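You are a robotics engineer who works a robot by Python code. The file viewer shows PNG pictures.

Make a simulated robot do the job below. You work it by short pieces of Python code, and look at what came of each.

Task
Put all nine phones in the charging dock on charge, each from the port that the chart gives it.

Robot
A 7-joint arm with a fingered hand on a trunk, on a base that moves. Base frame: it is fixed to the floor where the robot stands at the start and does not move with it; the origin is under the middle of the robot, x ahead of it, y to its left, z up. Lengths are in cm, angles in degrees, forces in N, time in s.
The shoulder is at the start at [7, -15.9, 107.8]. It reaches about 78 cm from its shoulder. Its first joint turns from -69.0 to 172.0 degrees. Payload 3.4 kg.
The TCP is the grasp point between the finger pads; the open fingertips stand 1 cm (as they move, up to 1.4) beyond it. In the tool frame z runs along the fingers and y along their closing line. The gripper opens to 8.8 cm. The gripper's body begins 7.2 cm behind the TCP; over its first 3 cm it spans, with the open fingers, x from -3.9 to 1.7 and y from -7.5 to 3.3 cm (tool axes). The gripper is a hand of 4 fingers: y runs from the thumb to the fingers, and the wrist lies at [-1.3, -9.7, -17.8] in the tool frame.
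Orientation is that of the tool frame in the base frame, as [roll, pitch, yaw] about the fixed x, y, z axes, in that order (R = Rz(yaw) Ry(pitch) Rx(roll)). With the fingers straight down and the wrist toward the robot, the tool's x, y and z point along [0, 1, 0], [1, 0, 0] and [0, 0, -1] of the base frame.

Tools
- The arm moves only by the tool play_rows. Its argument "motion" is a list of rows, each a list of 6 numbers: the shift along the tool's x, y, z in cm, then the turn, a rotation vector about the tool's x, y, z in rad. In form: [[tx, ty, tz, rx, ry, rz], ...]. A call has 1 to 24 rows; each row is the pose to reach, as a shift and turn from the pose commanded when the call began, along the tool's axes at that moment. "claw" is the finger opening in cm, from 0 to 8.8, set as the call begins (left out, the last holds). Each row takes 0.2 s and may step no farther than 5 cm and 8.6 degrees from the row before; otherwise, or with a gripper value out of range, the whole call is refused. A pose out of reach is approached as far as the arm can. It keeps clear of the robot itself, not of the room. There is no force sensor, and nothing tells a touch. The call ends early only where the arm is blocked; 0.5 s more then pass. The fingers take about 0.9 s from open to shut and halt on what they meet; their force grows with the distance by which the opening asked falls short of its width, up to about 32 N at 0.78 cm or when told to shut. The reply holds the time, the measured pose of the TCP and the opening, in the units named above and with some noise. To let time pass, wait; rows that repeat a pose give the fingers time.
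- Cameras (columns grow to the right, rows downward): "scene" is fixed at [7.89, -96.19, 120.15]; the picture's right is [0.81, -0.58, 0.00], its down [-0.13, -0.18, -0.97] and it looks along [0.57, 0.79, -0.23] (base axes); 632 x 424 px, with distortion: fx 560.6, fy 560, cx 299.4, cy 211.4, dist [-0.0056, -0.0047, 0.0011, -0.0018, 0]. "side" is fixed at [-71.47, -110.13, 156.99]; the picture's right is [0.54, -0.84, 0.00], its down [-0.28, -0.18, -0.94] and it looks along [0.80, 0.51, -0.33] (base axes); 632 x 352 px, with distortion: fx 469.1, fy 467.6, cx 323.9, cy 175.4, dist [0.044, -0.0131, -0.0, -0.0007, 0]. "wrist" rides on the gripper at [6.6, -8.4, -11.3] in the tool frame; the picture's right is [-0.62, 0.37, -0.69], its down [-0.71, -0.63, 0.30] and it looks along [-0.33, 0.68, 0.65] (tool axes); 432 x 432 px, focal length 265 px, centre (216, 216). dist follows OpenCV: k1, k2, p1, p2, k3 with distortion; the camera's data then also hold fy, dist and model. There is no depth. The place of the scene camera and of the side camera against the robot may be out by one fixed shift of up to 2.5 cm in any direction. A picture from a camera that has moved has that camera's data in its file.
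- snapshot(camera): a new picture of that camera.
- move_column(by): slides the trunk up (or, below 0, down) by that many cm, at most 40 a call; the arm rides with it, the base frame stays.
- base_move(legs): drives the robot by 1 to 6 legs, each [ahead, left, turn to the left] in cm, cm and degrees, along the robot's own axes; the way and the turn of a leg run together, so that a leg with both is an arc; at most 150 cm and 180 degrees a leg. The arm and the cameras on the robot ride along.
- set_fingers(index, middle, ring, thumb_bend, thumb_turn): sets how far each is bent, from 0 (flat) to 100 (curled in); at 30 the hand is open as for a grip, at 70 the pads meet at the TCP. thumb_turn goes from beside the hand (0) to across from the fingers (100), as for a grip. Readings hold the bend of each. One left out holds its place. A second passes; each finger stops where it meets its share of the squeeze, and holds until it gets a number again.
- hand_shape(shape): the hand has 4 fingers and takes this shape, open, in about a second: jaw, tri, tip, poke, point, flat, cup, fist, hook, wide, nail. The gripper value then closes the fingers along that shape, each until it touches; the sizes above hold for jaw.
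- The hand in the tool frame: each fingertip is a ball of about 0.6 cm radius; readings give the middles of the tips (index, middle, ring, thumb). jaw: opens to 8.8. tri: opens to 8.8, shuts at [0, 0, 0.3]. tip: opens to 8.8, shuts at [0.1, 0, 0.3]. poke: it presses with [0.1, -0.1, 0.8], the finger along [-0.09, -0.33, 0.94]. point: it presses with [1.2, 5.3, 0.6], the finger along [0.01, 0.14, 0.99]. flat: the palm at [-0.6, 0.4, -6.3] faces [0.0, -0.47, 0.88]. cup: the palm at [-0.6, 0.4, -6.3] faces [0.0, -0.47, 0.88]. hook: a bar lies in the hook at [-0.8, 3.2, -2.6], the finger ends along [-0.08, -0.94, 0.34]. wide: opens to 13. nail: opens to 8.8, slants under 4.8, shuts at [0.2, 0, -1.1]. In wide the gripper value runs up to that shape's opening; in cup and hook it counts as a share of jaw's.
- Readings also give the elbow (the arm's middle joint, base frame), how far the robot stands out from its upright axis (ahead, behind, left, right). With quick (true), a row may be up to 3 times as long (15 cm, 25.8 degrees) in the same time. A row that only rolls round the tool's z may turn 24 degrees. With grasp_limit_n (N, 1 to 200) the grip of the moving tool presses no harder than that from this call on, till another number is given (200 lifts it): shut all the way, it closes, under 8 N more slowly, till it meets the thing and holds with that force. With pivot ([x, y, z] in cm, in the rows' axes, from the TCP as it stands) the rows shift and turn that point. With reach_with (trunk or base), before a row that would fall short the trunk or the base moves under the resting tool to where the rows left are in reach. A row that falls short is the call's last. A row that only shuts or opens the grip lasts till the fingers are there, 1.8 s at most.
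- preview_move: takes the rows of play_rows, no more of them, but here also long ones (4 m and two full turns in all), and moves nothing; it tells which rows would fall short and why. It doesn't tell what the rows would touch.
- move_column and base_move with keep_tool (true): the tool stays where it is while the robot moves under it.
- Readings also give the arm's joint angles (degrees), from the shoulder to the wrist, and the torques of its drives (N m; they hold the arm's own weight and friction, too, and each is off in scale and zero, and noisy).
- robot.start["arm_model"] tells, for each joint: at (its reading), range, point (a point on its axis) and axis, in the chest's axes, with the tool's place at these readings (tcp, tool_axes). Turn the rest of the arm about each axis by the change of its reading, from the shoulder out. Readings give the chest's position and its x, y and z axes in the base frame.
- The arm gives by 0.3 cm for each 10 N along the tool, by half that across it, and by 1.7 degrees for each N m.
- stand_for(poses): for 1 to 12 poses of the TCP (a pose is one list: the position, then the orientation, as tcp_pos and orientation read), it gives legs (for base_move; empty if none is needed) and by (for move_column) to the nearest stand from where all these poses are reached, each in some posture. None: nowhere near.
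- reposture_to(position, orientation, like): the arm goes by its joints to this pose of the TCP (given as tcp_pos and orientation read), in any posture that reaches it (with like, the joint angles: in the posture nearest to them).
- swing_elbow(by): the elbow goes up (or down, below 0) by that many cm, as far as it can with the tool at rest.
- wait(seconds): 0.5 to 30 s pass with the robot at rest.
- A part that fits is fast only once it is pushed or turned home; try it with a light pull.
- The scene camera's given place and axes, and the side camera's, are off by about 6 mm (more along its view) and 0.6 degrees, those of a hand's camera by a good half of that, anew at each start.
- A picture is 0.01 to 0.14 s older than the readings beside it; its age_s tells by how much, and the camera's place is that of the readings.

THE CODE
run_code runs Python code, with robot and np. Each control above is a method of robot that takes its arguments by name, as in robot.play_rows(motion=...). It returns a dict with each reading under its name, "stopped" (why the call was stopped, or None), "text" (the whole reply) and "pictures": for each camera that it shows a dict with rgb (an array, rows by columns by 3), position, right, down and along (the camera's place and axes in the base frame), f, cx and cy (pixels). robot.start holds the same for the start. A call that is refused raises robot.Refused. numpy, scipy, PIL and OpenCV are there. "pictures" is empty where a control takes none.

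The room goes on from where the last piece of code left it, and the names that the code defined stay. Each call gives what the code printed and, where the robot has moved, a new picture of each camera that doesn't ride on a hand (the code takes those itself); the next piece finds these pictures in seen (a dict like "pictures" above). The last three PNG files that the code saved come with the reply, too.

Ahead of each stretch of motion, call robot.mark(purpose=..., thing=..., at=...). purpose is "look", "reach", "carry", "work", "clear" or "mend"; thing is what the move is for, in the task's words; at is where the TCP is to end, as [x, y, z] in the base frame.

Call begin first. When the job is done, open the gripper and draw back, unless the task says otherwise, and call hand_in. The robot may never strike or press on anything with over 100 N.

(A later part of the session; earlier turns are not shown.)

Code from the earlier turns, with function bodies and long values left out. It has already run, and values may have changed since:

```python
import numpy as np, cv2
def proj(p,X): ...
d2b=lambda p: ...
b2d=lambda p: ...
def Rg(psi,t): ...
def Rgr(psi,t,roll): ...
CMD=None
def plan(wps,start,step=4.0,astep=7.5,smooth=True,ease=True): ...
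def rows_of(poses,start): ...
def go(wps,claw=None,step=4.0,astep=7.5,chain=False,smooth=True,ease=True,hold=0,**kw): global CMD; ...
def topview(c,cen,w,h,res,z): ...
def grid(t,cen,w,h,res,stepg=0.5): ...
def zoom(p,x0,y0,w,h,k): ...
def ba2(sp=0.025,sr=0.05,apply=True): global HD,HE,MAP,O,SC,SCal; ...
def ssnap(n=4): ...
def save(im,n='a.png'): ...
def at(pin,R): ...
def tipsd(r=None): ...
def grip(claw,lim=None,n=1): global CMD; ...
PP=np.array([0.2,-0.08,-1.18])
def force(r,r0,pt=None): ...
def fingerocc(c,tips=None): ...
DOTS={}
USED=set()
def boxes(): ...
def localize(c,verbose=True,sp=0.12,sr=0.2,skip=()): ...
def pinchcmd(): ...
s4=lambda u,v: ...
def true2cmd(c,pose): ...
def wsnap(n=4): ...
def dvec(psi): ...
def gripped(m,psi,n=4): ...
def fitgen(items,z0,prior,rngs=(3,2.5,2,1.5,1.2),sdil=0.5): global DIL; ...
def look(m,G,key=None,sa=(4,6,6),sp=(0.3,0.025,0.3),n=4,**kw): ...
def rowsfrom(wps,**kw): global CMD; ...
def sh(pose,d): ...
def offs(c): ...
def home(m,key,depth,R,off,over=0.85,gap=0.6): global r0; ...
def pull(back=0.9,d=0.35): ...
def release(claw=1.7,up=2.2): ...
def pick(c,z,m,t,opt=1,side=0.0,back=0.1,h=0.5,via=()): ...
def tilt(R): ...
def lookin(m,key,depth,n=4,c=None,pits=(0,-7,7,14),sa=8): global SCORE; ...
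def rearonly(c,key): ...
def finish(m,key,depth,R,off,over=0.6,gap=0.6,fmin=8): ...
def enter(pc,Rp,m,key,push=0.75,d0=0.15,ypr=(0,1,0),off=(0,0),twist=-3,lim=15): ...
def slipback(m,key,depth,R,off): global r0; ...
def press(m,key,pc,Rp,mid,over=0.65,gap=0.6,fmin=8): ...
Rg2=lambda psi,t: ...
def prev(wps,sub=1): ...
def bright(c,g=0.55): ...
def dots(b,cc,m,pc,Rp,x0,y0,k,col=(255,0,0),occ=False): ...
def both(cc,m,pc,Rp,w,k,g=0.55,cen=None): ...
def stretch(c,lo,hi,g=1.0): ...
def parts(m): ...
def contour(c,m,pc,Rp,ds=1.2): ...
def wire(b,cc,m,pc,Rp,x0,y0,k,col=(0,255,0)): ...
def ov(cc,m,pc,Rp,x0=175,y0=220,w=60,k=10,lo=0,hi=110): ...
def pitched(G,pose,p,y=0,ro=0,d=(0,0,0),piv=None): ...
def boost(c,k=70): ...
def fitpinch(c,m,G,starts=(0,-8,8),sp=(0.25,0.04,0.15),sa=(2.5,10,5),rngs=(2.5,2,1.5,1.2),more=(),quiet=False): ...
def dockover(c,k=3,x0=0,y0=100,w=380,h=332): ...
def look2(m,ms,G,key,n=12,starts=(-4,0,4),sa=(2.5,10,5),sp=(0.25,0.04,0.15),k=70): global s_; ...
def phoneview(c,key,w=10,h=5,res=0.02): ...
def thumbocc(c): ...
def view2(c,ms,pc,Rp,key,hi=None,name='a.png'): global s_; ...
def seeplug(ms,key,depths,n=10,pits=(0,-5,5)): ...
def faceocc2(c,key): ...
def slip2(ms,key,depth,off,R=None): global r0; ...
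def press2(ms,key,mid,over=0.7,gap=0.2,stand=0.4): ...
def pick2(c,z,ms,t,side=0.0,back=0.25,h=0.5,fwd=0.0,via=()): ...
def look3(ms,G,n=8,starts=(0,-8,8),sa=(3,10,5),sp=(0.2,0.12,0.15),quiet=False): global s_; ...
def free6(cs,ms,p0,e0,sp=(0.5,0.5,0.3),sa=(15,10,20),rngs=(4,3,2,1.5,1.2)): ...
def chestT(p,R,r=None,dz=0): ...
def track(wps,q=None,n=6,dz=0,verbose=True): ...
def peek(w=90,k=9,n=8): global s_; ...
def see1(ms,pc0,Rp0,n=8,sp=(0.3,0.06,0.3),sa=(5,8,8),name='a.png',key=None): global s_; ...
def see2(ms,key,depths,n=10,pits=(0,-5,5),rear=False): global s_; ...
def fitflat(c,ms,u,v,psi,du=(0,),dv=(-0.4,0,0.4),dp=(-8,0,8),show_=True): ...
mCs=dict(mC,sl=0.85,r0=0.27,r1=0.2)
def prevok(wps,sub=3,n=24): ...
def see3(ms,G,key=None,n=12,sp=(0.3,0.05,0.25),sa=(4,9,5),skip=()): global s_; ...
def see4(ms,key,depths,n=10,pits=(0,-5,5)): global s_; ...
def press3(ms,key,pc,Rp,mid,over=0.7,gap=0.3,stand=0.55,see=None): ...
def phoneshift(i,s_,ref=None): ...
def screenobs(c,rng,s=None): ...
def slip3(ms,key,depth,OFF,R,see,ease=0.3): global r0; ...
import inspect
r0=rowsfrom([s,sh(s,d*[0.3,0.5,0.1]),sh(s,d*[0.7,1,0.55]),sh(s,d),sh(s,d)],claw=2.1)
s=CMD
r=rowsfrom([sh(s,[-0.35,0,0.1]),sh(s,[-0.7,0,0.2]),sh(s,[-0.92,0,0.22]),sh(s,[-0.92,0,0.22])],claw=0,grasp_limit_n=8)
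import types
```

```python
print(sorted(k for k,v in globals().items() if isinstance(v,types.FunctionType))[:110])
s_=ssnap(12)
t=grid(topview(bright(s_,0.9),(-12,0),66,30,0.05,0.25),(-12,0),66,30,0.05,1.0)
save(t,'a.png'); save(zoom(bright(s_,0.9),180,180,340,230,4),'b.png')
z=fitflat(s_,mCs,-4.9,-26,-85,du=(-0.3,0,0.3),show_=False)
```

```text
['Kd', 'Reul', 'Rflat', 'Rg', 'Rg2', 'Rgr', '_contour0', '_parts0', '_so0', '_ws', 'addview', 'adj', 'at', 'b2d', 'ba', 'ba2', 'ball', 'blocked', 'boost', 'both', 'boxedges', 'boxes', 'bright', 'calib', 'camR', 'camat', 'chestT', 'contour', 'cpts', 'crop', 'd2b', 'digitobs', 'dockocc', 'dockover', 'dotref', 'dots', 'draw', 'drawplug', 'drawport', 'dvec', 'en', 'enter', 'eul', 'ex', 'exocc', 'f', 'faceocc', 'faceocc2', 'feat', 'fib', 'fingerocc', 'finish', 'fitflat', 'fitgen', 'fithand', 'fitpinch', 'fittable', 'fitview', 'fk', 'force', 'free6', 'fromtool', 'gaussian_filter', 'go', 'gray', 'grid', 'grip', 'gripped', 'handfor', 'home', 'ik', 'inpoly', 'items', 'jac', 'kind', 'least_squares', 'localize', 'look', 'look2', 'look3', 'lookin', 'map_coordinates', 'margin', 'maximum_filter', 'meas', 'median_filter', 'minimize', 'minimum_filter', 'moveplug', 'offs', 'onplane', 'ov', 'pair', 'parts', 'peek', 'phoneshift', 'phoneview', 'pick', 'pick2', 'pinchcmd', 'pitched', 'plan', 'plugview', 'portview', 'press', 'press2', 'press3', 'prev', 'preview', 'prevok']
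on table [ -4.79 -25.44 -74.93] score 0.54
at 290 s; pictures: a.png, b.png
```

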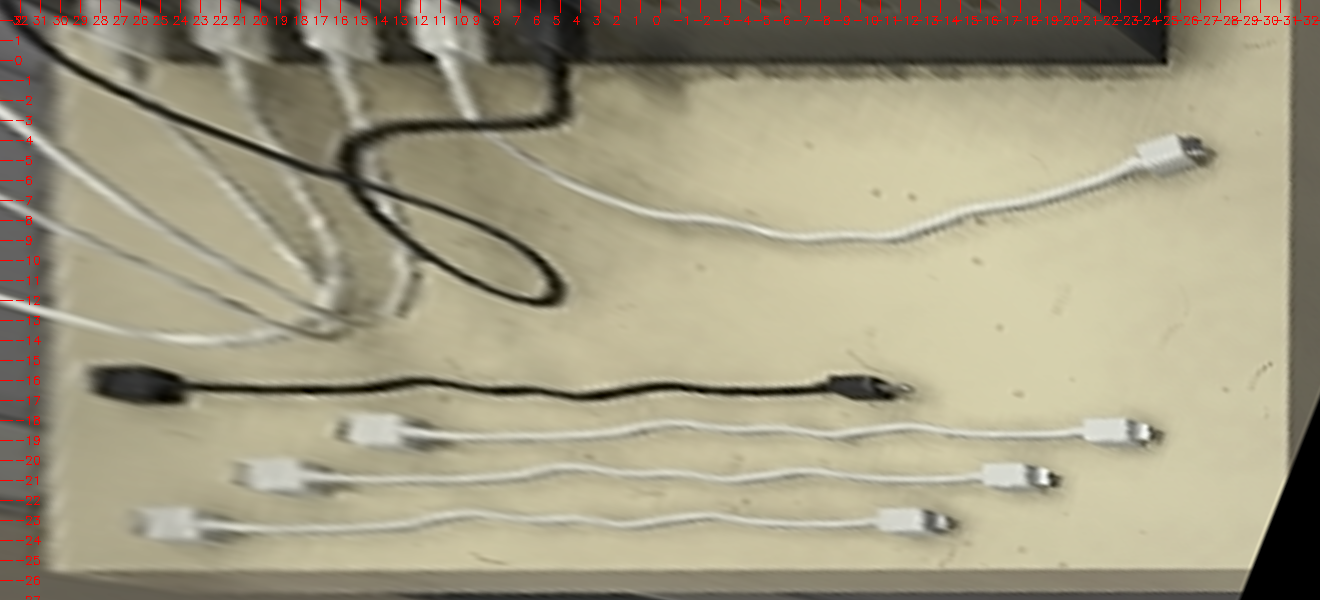

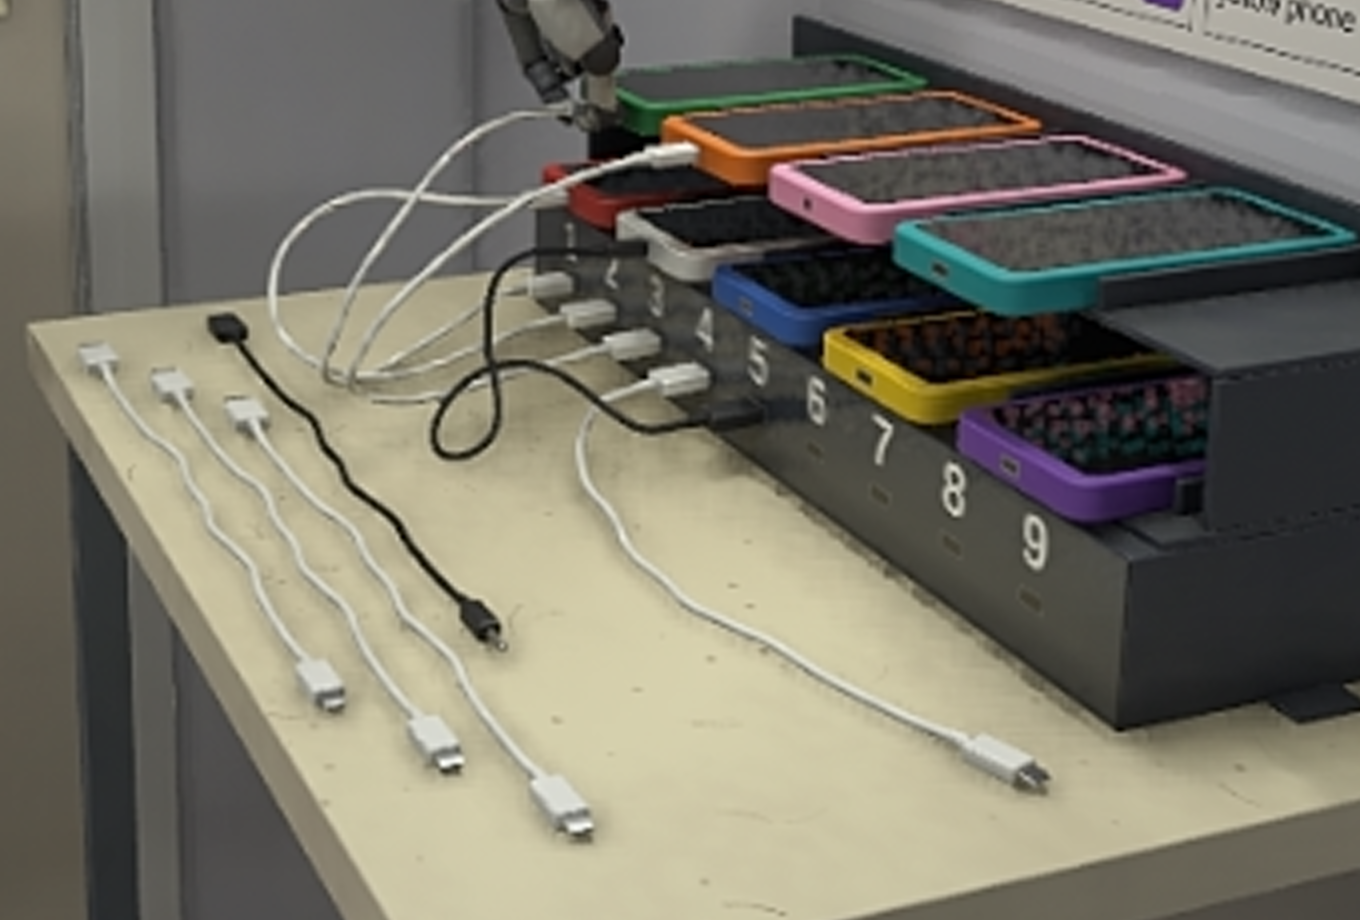

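```python
p=pinchcmd(); R=CMD[1]
wA=[at(p+[-0.6,0,2.5],R),at([-6,12.5,19.5],Rg(168,-10)),at([-11,3,22],Rg(110,0)),at([-12,-9,19],Rg(55,12)),at([-9,-19,11],Rg(10,26)),at([-5.2,-21.5,3.5],Rg(0,31))]
wB=[at([-4.5,-21.5,0.6],Rg(0,31)),at([-9,-21.2,0.6],Rg(-8,28)),at([-14.8,-20.3,0.6],Rg(-35,18)),at([-13.8,-22,3.0],Rg(-60,12)),at([-14.5,-24,3.0],Rg(-80,8)),at([-14.5,-24,0.5],Rg(-80,8))]
print(prevok(wA)); print(prevok(wA+wB)); track(wA+wB)
```

```text
(29, 'would fall short: row 24 (row 24: the arm is stretched; short by 1.3 cm and 199.0 degrees; another posture of the arm reaches the last pose; with reach_with the robot loo')
(43, 'would fall short: row 17, 18 (row 17: the arm is stretched; short by 3.7 cm and 200.0 degrees; another posture of the arm reaches the last pose; with reach_with the robot')
[-2.4 14.5 14.3] [113  36  48  83 -28 -40 -87] err 0.00 worst 0.00 margin 57
[-5.6 12.5 18.4] [118  47  55  94 -48 -43 -56] err 0.00 worst 0.00 margin 50
[-10.9   2.8  20.8] [119  73  65 118 -97 -56  27] err 0.00 worst 0.00 margin 26
[-11.9  -9.   17.8] [ 112   87   69  121 -121  -68   78] err 0.00 worst 0.00 margin 23
[ -8.7 -19.    9.9] [ 103   80   59  106 -140  -67  132] err 0.00 worst 0.00 margin 24
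[ -4.8 -21.6   2.4] [  83   67   67   87 -146  -61  149] err 0.00 worst 0.00 margin 18
[ -4.1 -21.6  -0.5] [  75   64   72   82 -148  -58  151] err 0.00 worst 0.00 margin 16
[ -8.6 -21.3  -0.5] [  75   68   72   90 -146  -69  155] err 0.00 worst 0.00 margin 17
[-14.7 -20.5  -0.6] [  83   63   65   89 -124  -88  167] err 0.00 worst 0.00 margin 5
[-13.8 -22.1   1.8] [107  21  -9  66 -38 -62 155] err 0.00 worst 0.01 margin 17
[-14.6 -24.    1.8] [ 85   8 -59  43  35 -83 133] err 0.00 worst 0.01 margin 31
[-14.6 -24.   -0.7] [ 79  10 -62  37  41 -84 135] err 0.00 worst 0.00 margin 31
at 290 s; pictures: scene, side
```

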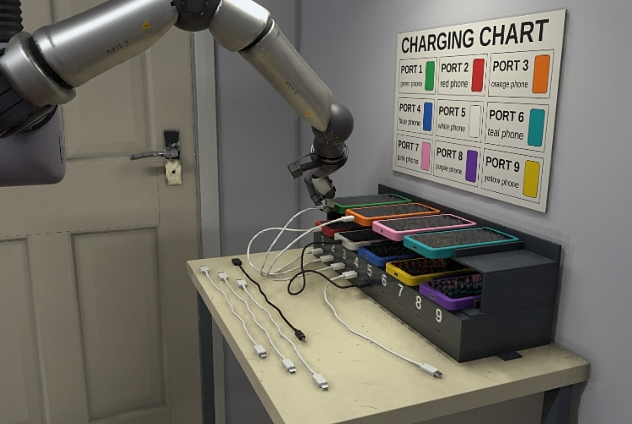

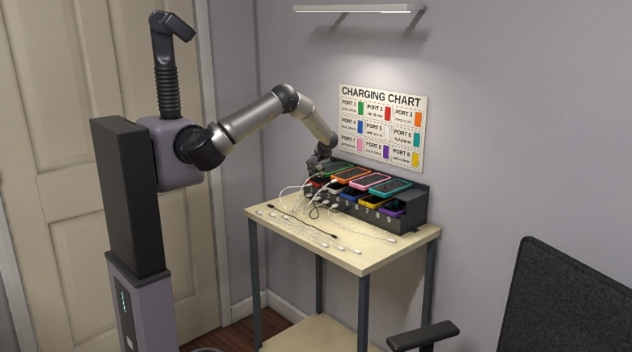

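```python
def unwrap(rows):
    out=[]; pv=np.zeros(3)
    for r_ in rows:
        v=np.array(r_[3:]); a=np.linalg.norm(v)
        if a>1e-6:
            v2=v/a*(a-2*np.pi)
            if np.linalg.norm(v2-pv)<np.linalg.norm(v-pv): v=v2
        pv=v; out.append(list(r_[:3])+v.tolist())
    return out
def prevok(wps,n=24,k=260):
    poses=plan(wps,CMD,3.5,7.0); idx=np.unique(np.round(np.linspace(0,len(poses)-1,min(n,len(poses)))).astype(int))
    t=robot.preview_move(motion=unwrap(rows_of([poses[i] for i in idx],CMD)))['text'].split('\nfingertips')[0]; return len(poses),t[:k]
print(prevok(wA)); print(prevok(wA+wB[:3])); print(prevok(wA+wB))
print([ (j['range']) for j in robot.start['arm_model']['joints']] if 'joints' in robot.start['arm_model'] else robot.start['arm_model'])
```

```text
(29, 'every row is in reach')
(35, 'every row is in reach')
(43, 'every row is in reach')
{'at': [149.67, 28.22, 66.06, 108.19, 105.68, 72.33, -106.64], 'range': [[-66.0, 170.0], [-23.0, 147.0], [-147.0, 147.0], [2.0, 144.0], [-164.0, 164.0], [-115.0, 115.0], [-172.0, 172.0]], 'point': [[6.96, -9.12, 0.04], [6.96, -15.79, 0.04], [10.69, -19.75, 6.43], [21.02, -26.69, 21.81], [26.49, -18.72, 23.29], [34.46, -0.58, 21.74], [37.77, -0.58, 17.35]], 'axis': [[0.0, -1.0, 0.0009], [0.8633, -0.0004, -0.5047], [0.4447, -0.4722, 0.7611], [-0.6922, 0.3581, 0.6266], [0.4012, 0.9126, -0.0784], [-0.7647, 0.2866, -0.5772], [0.6022, -0.0008, -0.7983]], 'slides': [False, False, False, False, False, False, False], 'tcp': [44.16, 0.67, 3.96], 'tool_axes': [[0.0006, 1.0, -0.0005], [1.0, -0.0006, 0.0005], [0.0005, -0.0005, -1.0]]}
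at 290 s; pictures: scene, side
```

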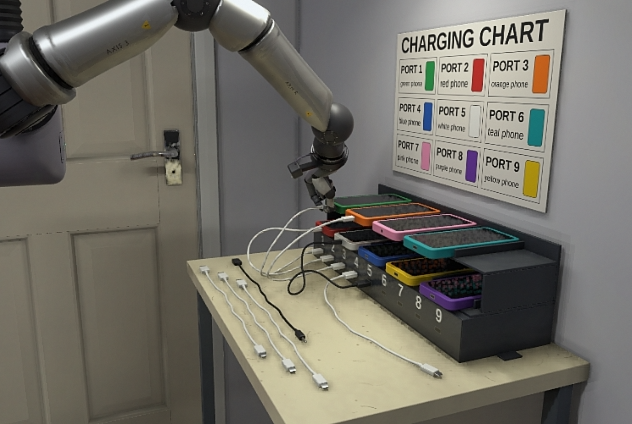

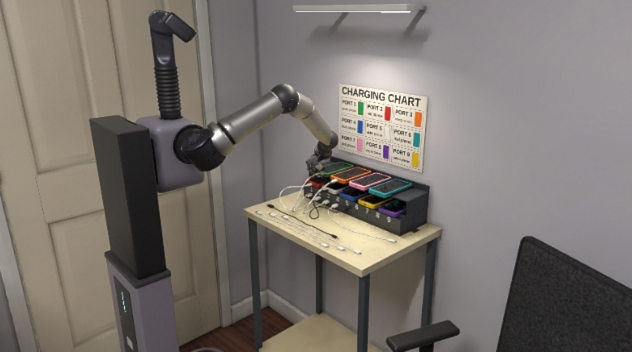

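```python
robot.mark(purpose='clear',thing='plug in the green phone',at=at(pinchcmd()+[-0.5,0,2.4],CMD[1])[0].round(1).tolist())
r0=release(claw=2.1,up=2.4)
c=localize(wsnap(10),sr=0.3)
uw=proj(c,d2b(MAP['P1']))[0]; u2=proj(c,d2b(MAP['P2']))[0]; print(uw,u2)
save(np.hstack([zoom(bright(c,0.8),0,0,432,432,2),np.vstack([zoom(bright(c,0.8),uw[0]-30,uw[1]-30,54,54,8),zoom(bright(c,0.8),u2[0]-30,u2[1]-30,54,54,8)])]))
```

```text
loc: tcp shift [ 0.01  0.03 -0.09] rot [-0.08  0.01  0.04] sd [0.08 0.09 0.06] {'n2': 0.1, 'n4': 0.3, 'T23': 0.2, 'T24': 0.1, 'T16': 0.5} edges 0 
[171.15 235.99] [198.79 281.39]
at 291 s; pictures: scene, side, a.png
```

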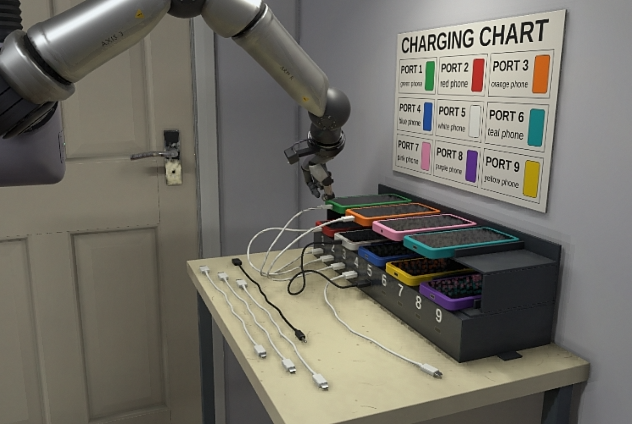

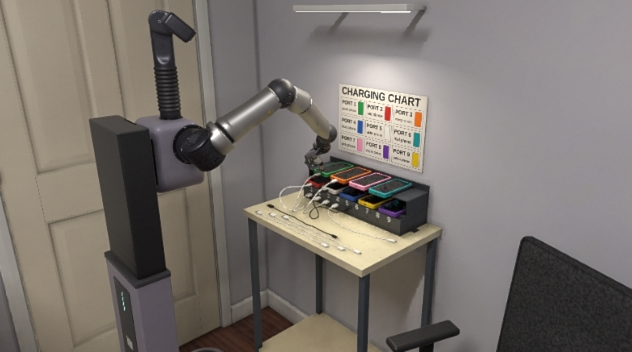

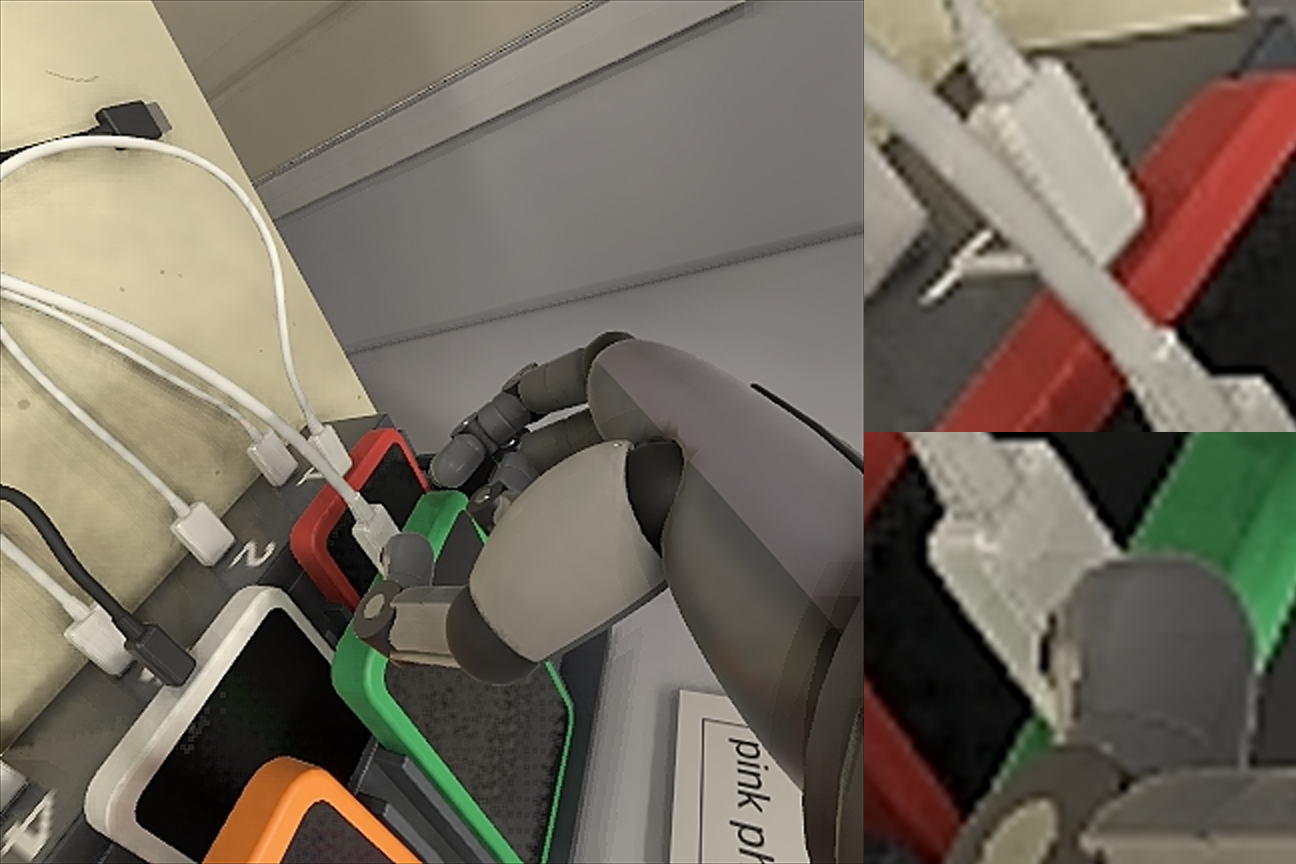

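```python
save(zoom(bright(c,0.55),20,210,180,200,6),'b.png')
robot.mark(purpose='reach',thing="port 4's cable",at=wA[-1][0].round(1).tolist())
r0=go(wA[1:],claw=0,grasp_limit_n=5,chain=True)
c=localize(wsnap(8),sr=0.3); boost(c,80); c['occ']=[thumbocc(c)]; print(offs(c),tipsd())
save(zoom(bright(c,0.8),0,0,432,432,2))
```

```text
rows 26 t 298.3 tcp [ -4.73 -21.6    2.25] err [ 0.04 -0.02 -0.13] ang 0.28 open 0.01 q [113, 48, 16, 87, 46, 46, -9]
loc: tcp shift [-0.09 -0.07  0.03] rot [ 0.12 -0.33  0.36] sd [0.04 0.03 0.02] {'D8': 0.1, 'D9': 0.1, 'P9': 0.1, 'n8': 0.8, 'n9': 0.7} edges 29 0.16
[0.04 0.09 0.1 ] [[ -4.96 -21.82   3.27]
 [ -5.16 -21.04   3.38]]
at 298 s; pictures: scene, side, b.png, a.png
```

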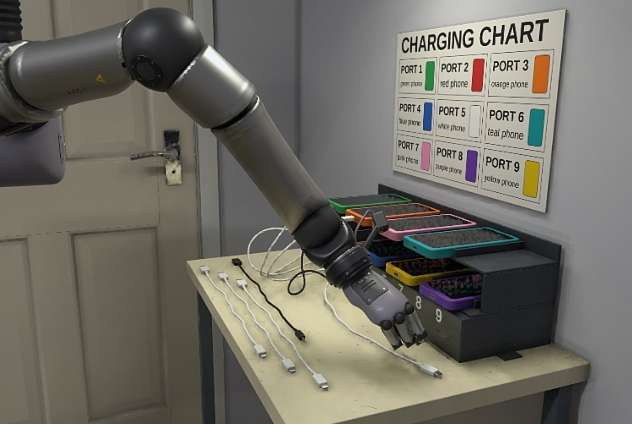

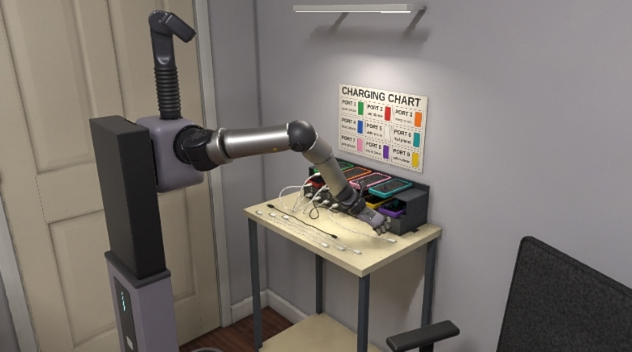

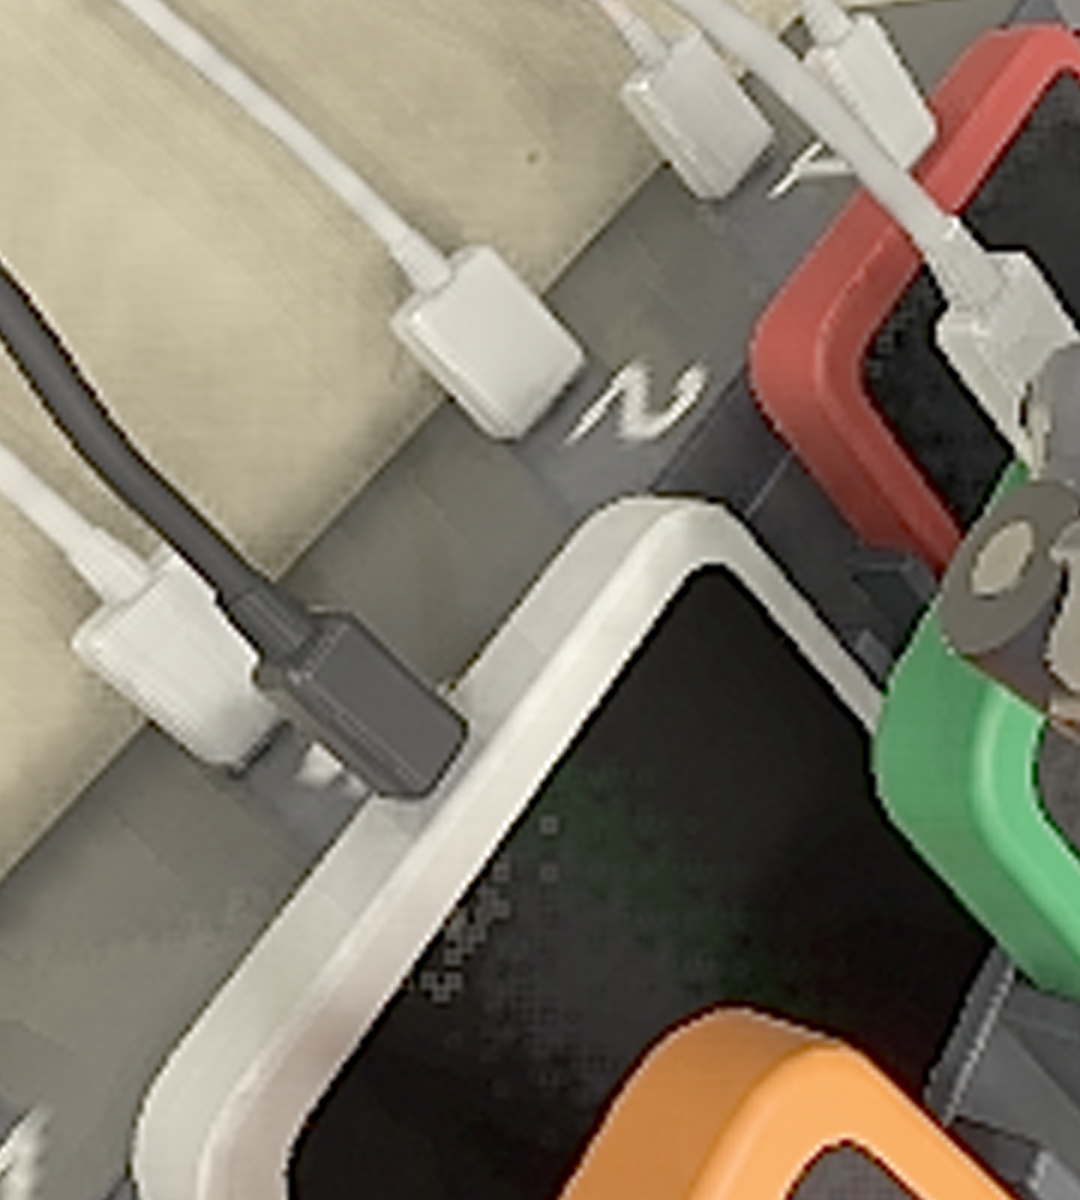

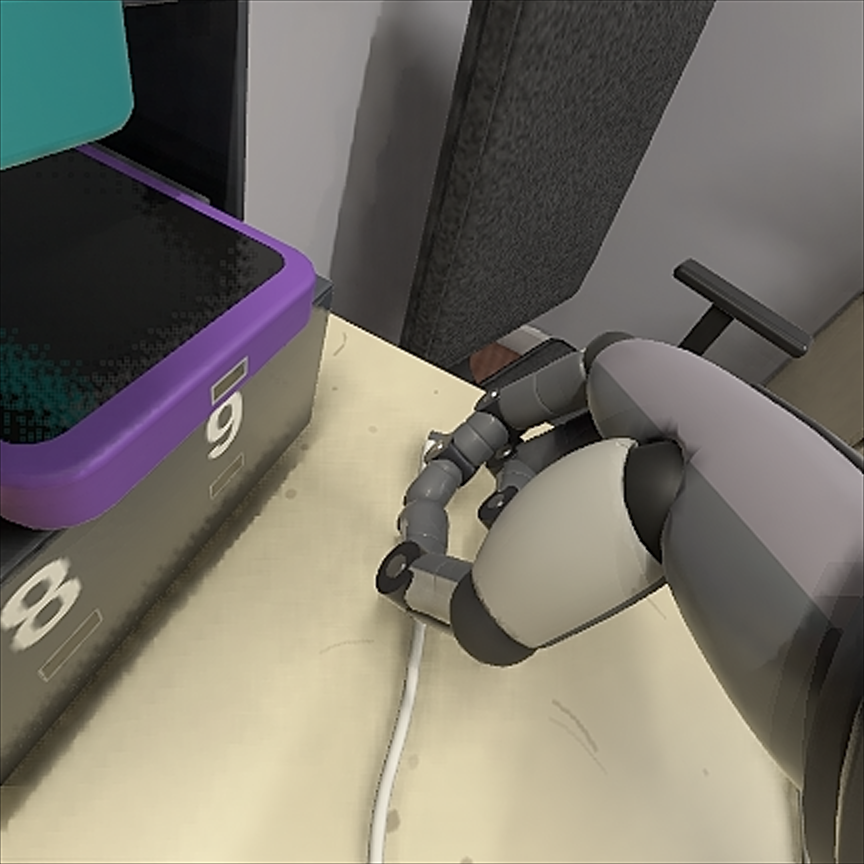

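```python
w=[at([-4.5,-21.5,1.5],Rg(0,31)),at([-4.6,-21.5,0.8],Rg(0,31))]
robot.mark(purpose='work',thing="port 4's cable, swept out from the dock",at=at([-14.8,-20.3,0.8],Rg(-30,19))[0].round(1).tolist())
r=go(w,chain=True,step=1.2); print(tipsd(),force(r,r0,PP))
assert force(r,r0,PP)[0][2]<4
r=go([at([-9,-21.2,0.8],Rg(-8,28)),at([-14.8,-20.3,0.8],Rg(-30,19))],chain=True,step=1.3,astep=4); print(tipsd(),force(r,r0,PP))
s_=ssnap(8); c=localize(wsnap(8),sr=0.3)
save(np.hstack([zoom(bright(c,0.8),0,0,432,432,2),zoom(bright(s_,0.9),260,250,216,174,4)[:864].repeat(1,0) if False else cv2.resize(zoom(bright(s_,0.9),250,220,200,200,4),(864,864))]))
```

```text
rows 3 t 299.5 tcp [ -4.22 -21.45  -0.32] err [-0.06  0.13 -0.  ] ang 0.17 open 0.01 q [106, 46, 18, 82, 46, 44, -6]
[[ -4.46 -21.68   0.69]
 [ -4.66 -20.9    0.81]] (array([-1.52,  2.01,  5.36]), np.float64(2.132714106540545))
Traceback (most recent call last):
  File "code179", line 4, in <module>
    assert force(r,r0,PP)[0][2]<4
           ^^^^^^^^^^^^^^^^^^^^^^
AssertionError
at 299 s; pictures: scene, side
```

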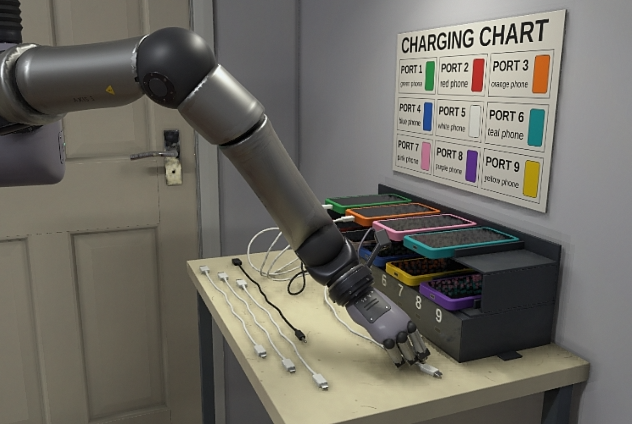

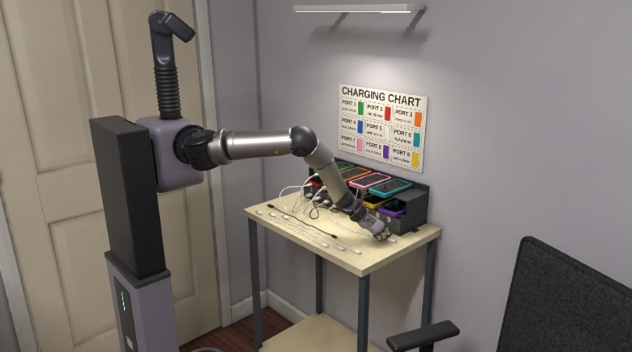

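```python
c=peek(w=130,k=6); x,R=c['pose']; print(b2d(x+c['tips']@R.T))
```

```text
loc: tcp shift [-0.05 -0.08 -0.03] rot [-0.06 -0.45  0.28] sd [0.03 0.02 0.02] {'D8': 0.1, 'D9': 0.2, 'P9': 0.1, 'n8': 1.5, 'n9': 0.7} edges 29 0.15
true tips [[-4.5, -21.76, 0.67], [-4.7, -20.98, 0.78]]
[[ -4.5  -21.76   0.67]
 [ -7.26 -21.23   3.37]
 [ -8.78 -21.14   3.31]
 [ -4.7  -20.98   0.78]]
at 299 s; pictures: a.png
```

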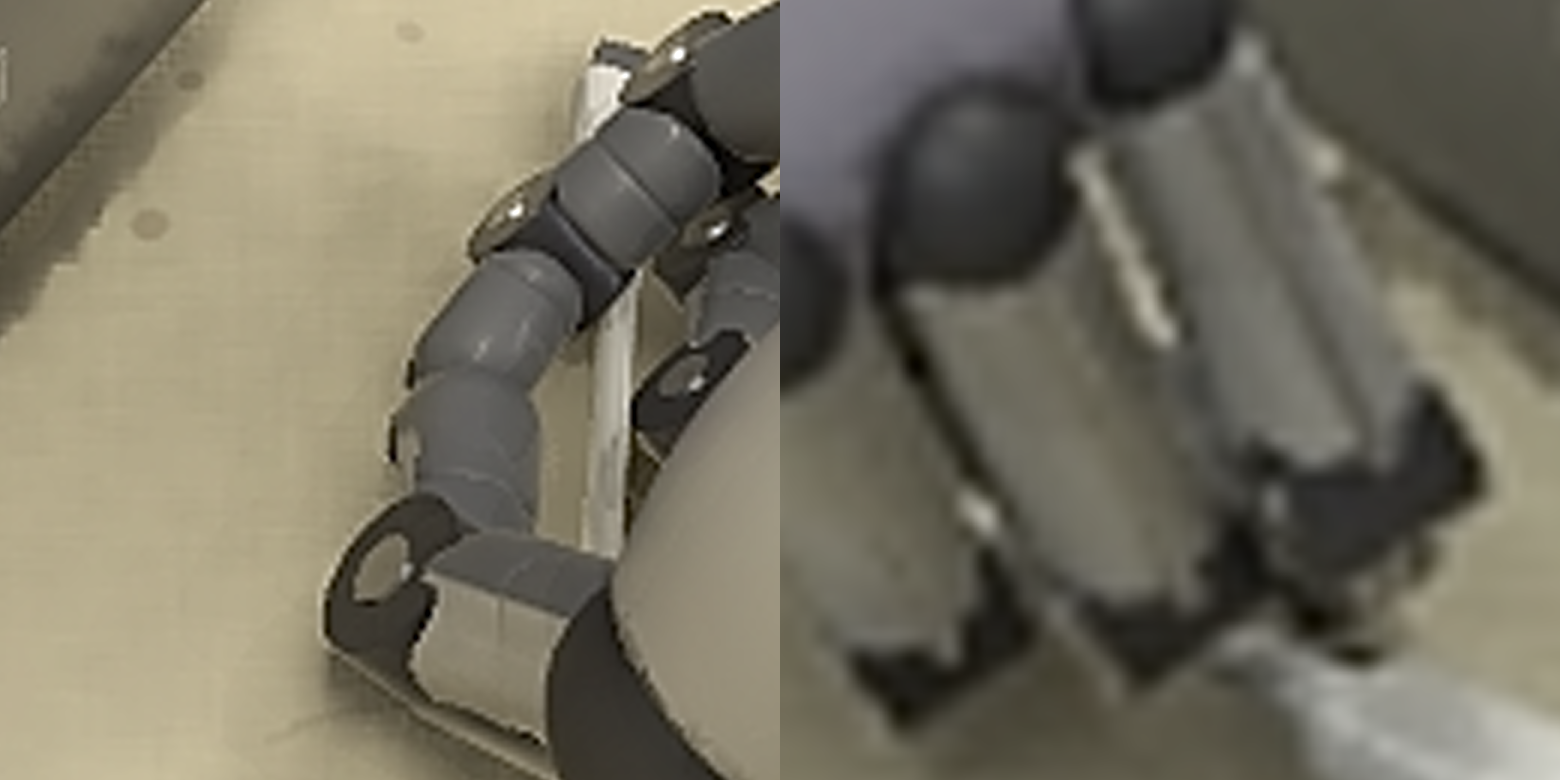

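```python
r=go([at([-5.6,-21.4,0.88],Rg(0,28)),at([-9,-21.0,0.82],Rg(-8,24)),at([-14.8,-20.1,0.8],Rg(-28,16))],chain=True,step=1.3,astep=4); print(tipsd(),force(r,r0,PP))
s_=ssnap(8); c=localize(wsnap(8),sr=0.3)
save(np.hstack([zoom(bright(c,0.8),0,0,432,432,2),cv2.resize(zoom(bright(s_,0.9),250,220,200,200,4),(864,864))]))
```

```text
rows 9 t 301.8 tcp [-14.92 -20.19  -0.39] err [-0.2   0.04  0.  ] ang 0.27 open 0.01 q [113, 47, 18, 92, 76, 65, -9]
[[-14.99 -20.41   0.65]
 [-14.78 -19.65   0.81]] (array([ 1.65, -0.96, -0.3 ]), np.float64(1.6868595579294086))
loc: tcp shift [0. 0. 0.] rot [0. 0. 0.] sd [0.12 0.12 0.12]  edges 0
at 302 s; pictures: scene, side, a.png
```

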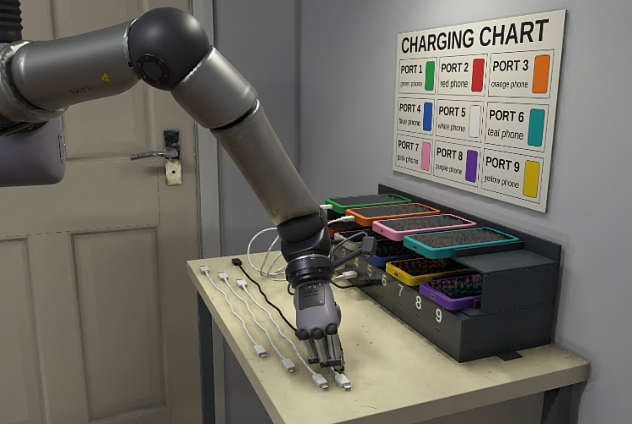

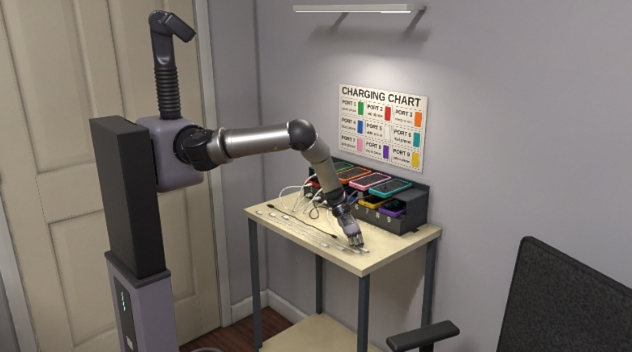

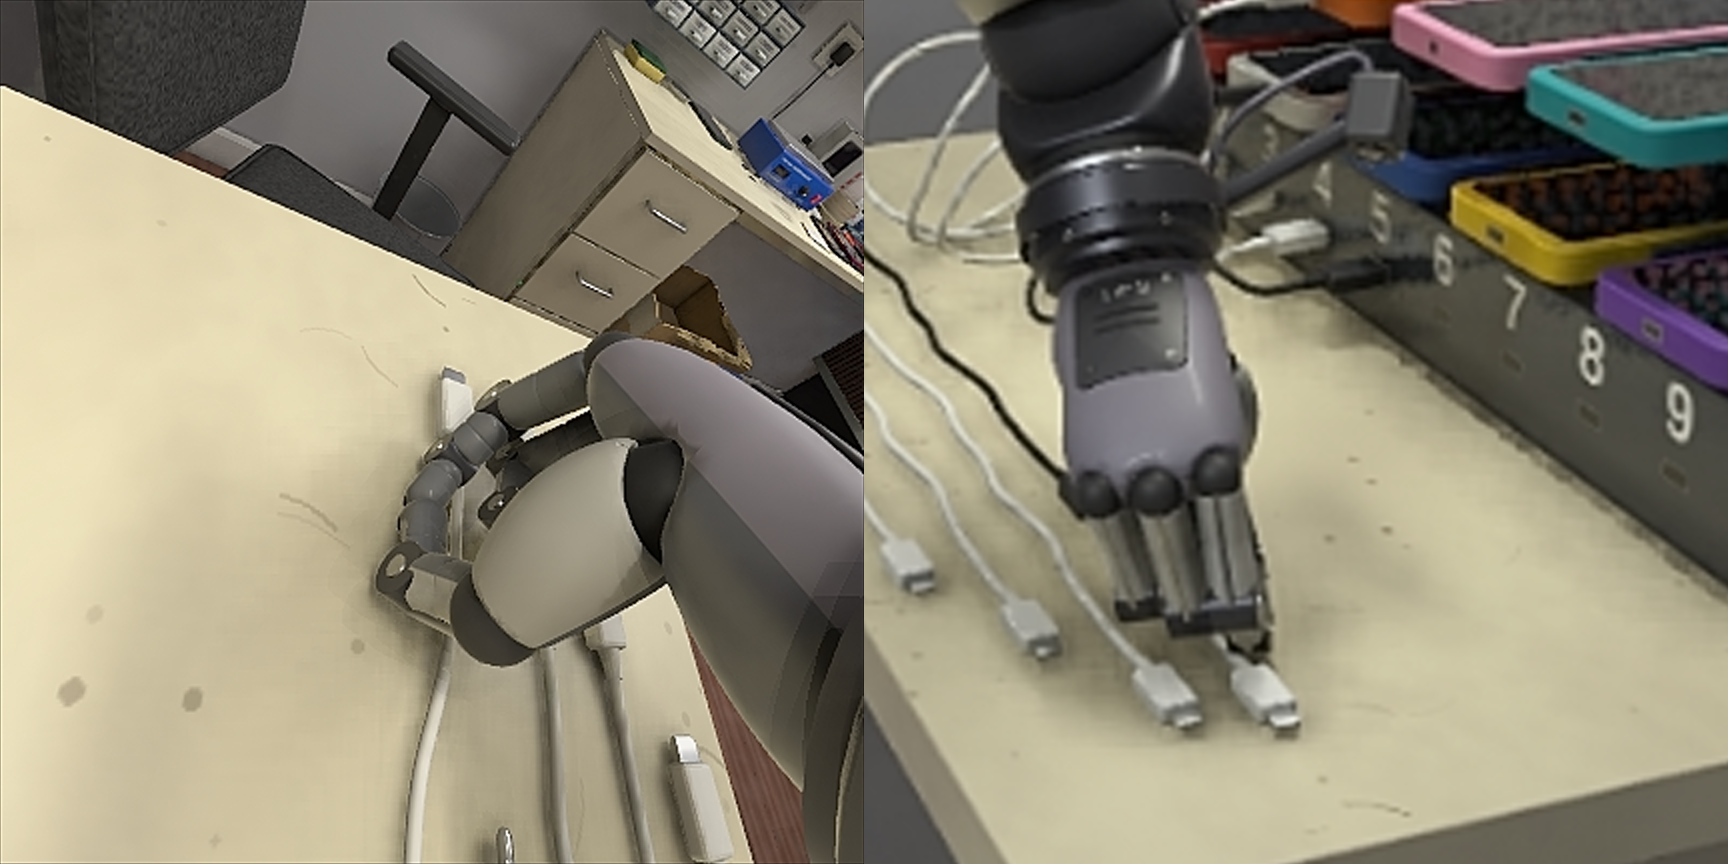

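```python
s_=ssnap(12)
t=grid(topview(bright(s_,0.9),(-17,-21),18,12,0.02,0.3),(-17,-21),18,12,0.02,0.5)
save(t,'a.png')
zH=fitflat(s_,mCs,-16.2,-24,-88,du=(-0.3,0,0.3),show_=False); zC=fitflat(s_,mCs,-18.8,-22.9,-90,show_=False)
print(DOTS)
```

```text
on table [-16.12 -23.77 -92.55] score 0.60
on table [-18.66 -22.72 -90.14] score 0.64
{'T1': array([ -7.81, -16.79]), 'T12': array([-4.4 ,  3.32]), 'T13': array([-7.41, -4.08]), 'T16': array([-8.91, 14.13]), 'T17': array([-8.94, 10.78]), 'T19': array([-4.93, 28.3 ]), 'T20': array([-6.32, 28.46]), 'T21': array([-4.93, 25.08]), 'T22': array([-10.13,  23.32]), 'T23': array([-10.63,  22.58]), 'T24': array([-10.76,  20.33])}
at 302 s; pictures: a.png
```

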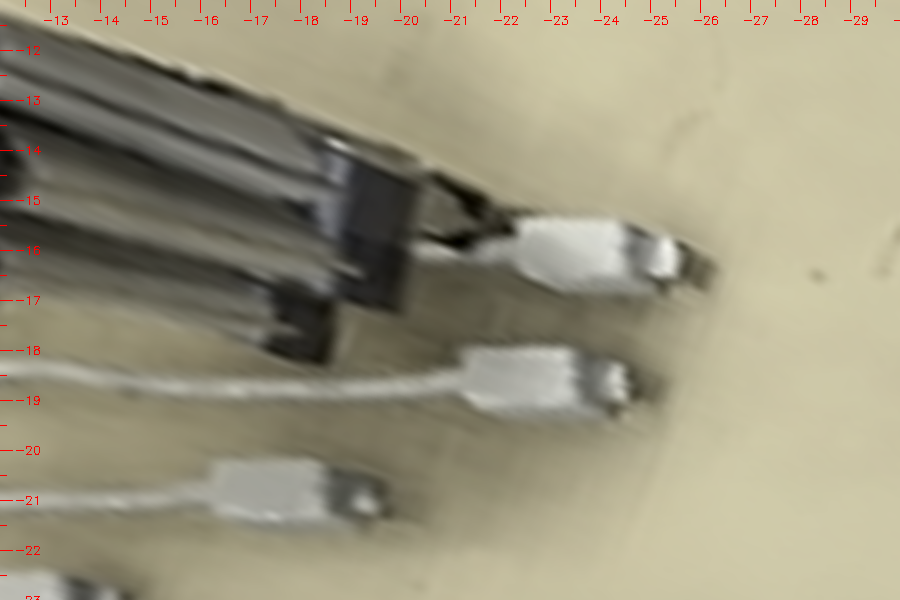

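```python
w=[at([-13.6,-20.3,1.1],Rg(-30,16)),at([-13.8,-21.6,2.8],Rg(-58,11)),at([-15.4,-23.4,3.0],Rg(-88,7))]
print(prevok(w+[at([-15.4,-23.4,0.5],Rg(-88,7))]))
robot.mark(purpose='reach',thing="small plug of port 4's cable",at=at([-15.4,-23.4,0.5],Rg(-88,7))[0].round(1).tolist())
r0=go(w,chain=True,claw=2.0,step=1.5)
s_=ssnap(12); c=localize(wsnap(8),sr=0.3); boost(c,80); c['occ']=[thumbocc(c)]
save(np.hstack([zoom(bright(c,0.8),0,0,432,432,2),cv2.resize(zoom(bright(s_,0.9),250,220,200,200,4),(864,864))]))
```

```text
(10, 'every row is in reach')
rows 9 t 304.4 tcp [-15.66 -23.34   1.8 ] err [-0.18  0.01 -0.  ] ang 0.11 open 1.96 q [93, 42, 34, 43, 121, 93, -10]
loc: tcp shift [-0. -0.  0.] rot [0. 0. 0.] sd [0.12 0.12 0.12]  edges 0
at 304 s; pictures: scene, side, a.png
```

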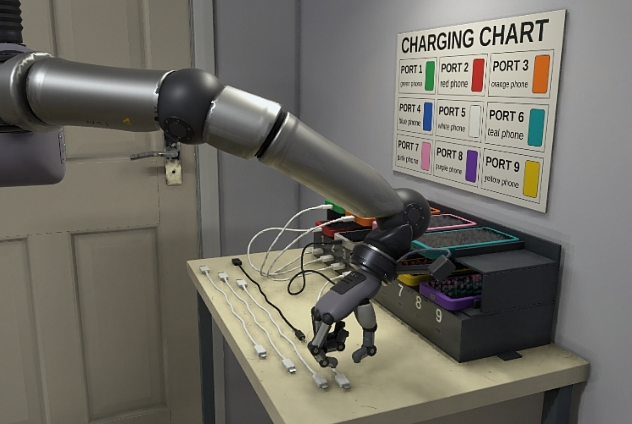

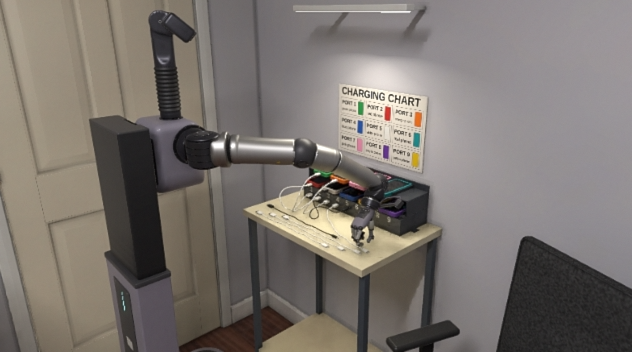

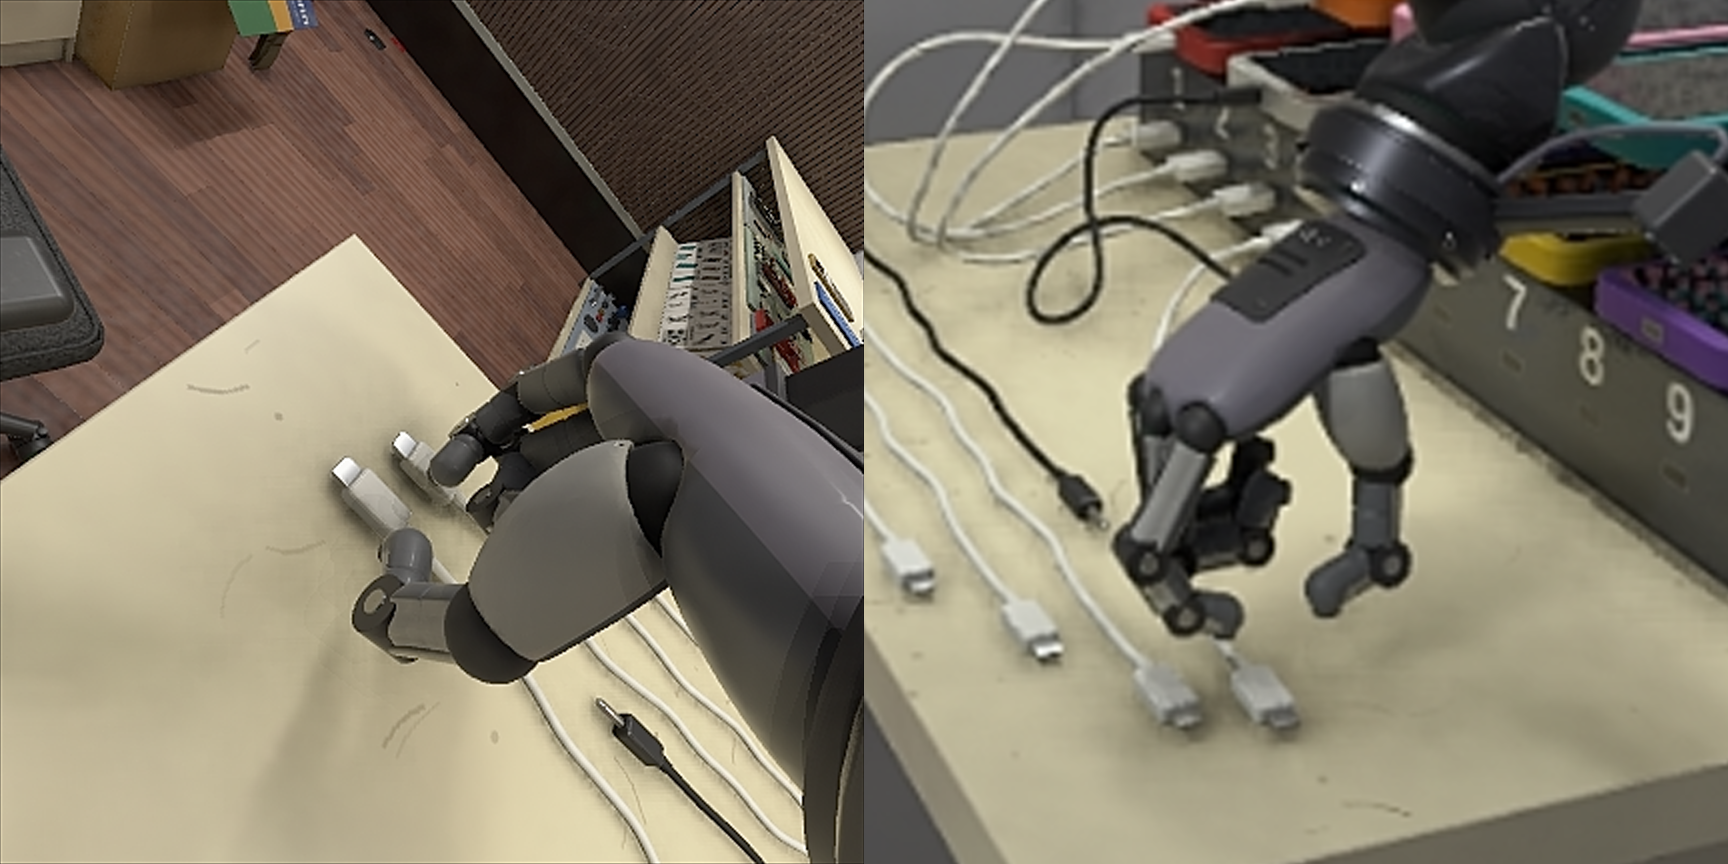

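```python
c=fingerocc(localize(wsnap(10),sr=0.3)); boost(c,80)
zC2=fitflat(c,mCs,-18.7,-22.8,-90,du=(-0.3,0,0.3),show_=False)
z=fitflat(c,mCs,-16.12,-23.8,-92,du=(-0.3,0,0.3))
x,R=c['pose']; print(b2d(x+c['tips']@R.T),offs(c),zH,fitflat(s_,mCs,-16.2,-24,-88,du=(-0.3,0,0.3),show_=False))
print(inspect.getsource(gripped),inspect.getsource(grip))
```

```text
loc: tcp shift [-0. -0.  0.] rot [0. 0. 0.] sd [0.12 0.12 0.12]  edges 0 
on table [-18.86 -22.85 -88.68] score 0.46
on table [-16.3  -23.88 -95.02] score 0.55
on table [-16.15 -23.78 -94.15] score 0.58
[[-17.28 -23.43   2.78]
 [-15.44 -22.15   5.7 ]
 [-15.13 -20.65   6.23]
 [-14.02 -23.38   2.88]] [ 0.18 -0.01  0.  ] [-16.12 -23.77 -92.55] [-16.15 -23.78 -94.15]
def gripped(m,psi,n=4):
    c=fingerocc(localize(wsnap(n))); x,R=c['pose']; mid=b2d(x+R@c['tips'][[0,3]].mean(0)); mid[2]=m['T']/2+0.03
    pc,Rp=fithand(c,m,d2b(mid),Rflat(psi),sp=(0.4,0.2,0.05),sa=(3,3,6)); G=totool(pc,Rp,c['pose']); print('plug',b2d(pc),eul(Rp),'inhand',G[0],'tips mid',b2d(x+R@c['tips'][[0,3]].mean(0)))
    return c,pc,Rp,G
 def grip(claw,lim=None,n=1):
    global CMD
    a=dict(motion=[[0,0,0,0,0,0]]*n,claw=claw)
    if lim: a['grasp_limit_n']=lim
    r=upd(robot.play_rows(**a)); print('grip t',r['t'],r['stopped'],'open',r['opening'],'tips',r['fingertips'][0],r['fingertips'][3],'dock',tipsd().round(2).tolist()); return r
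at 304 s; pictures: a.png
```

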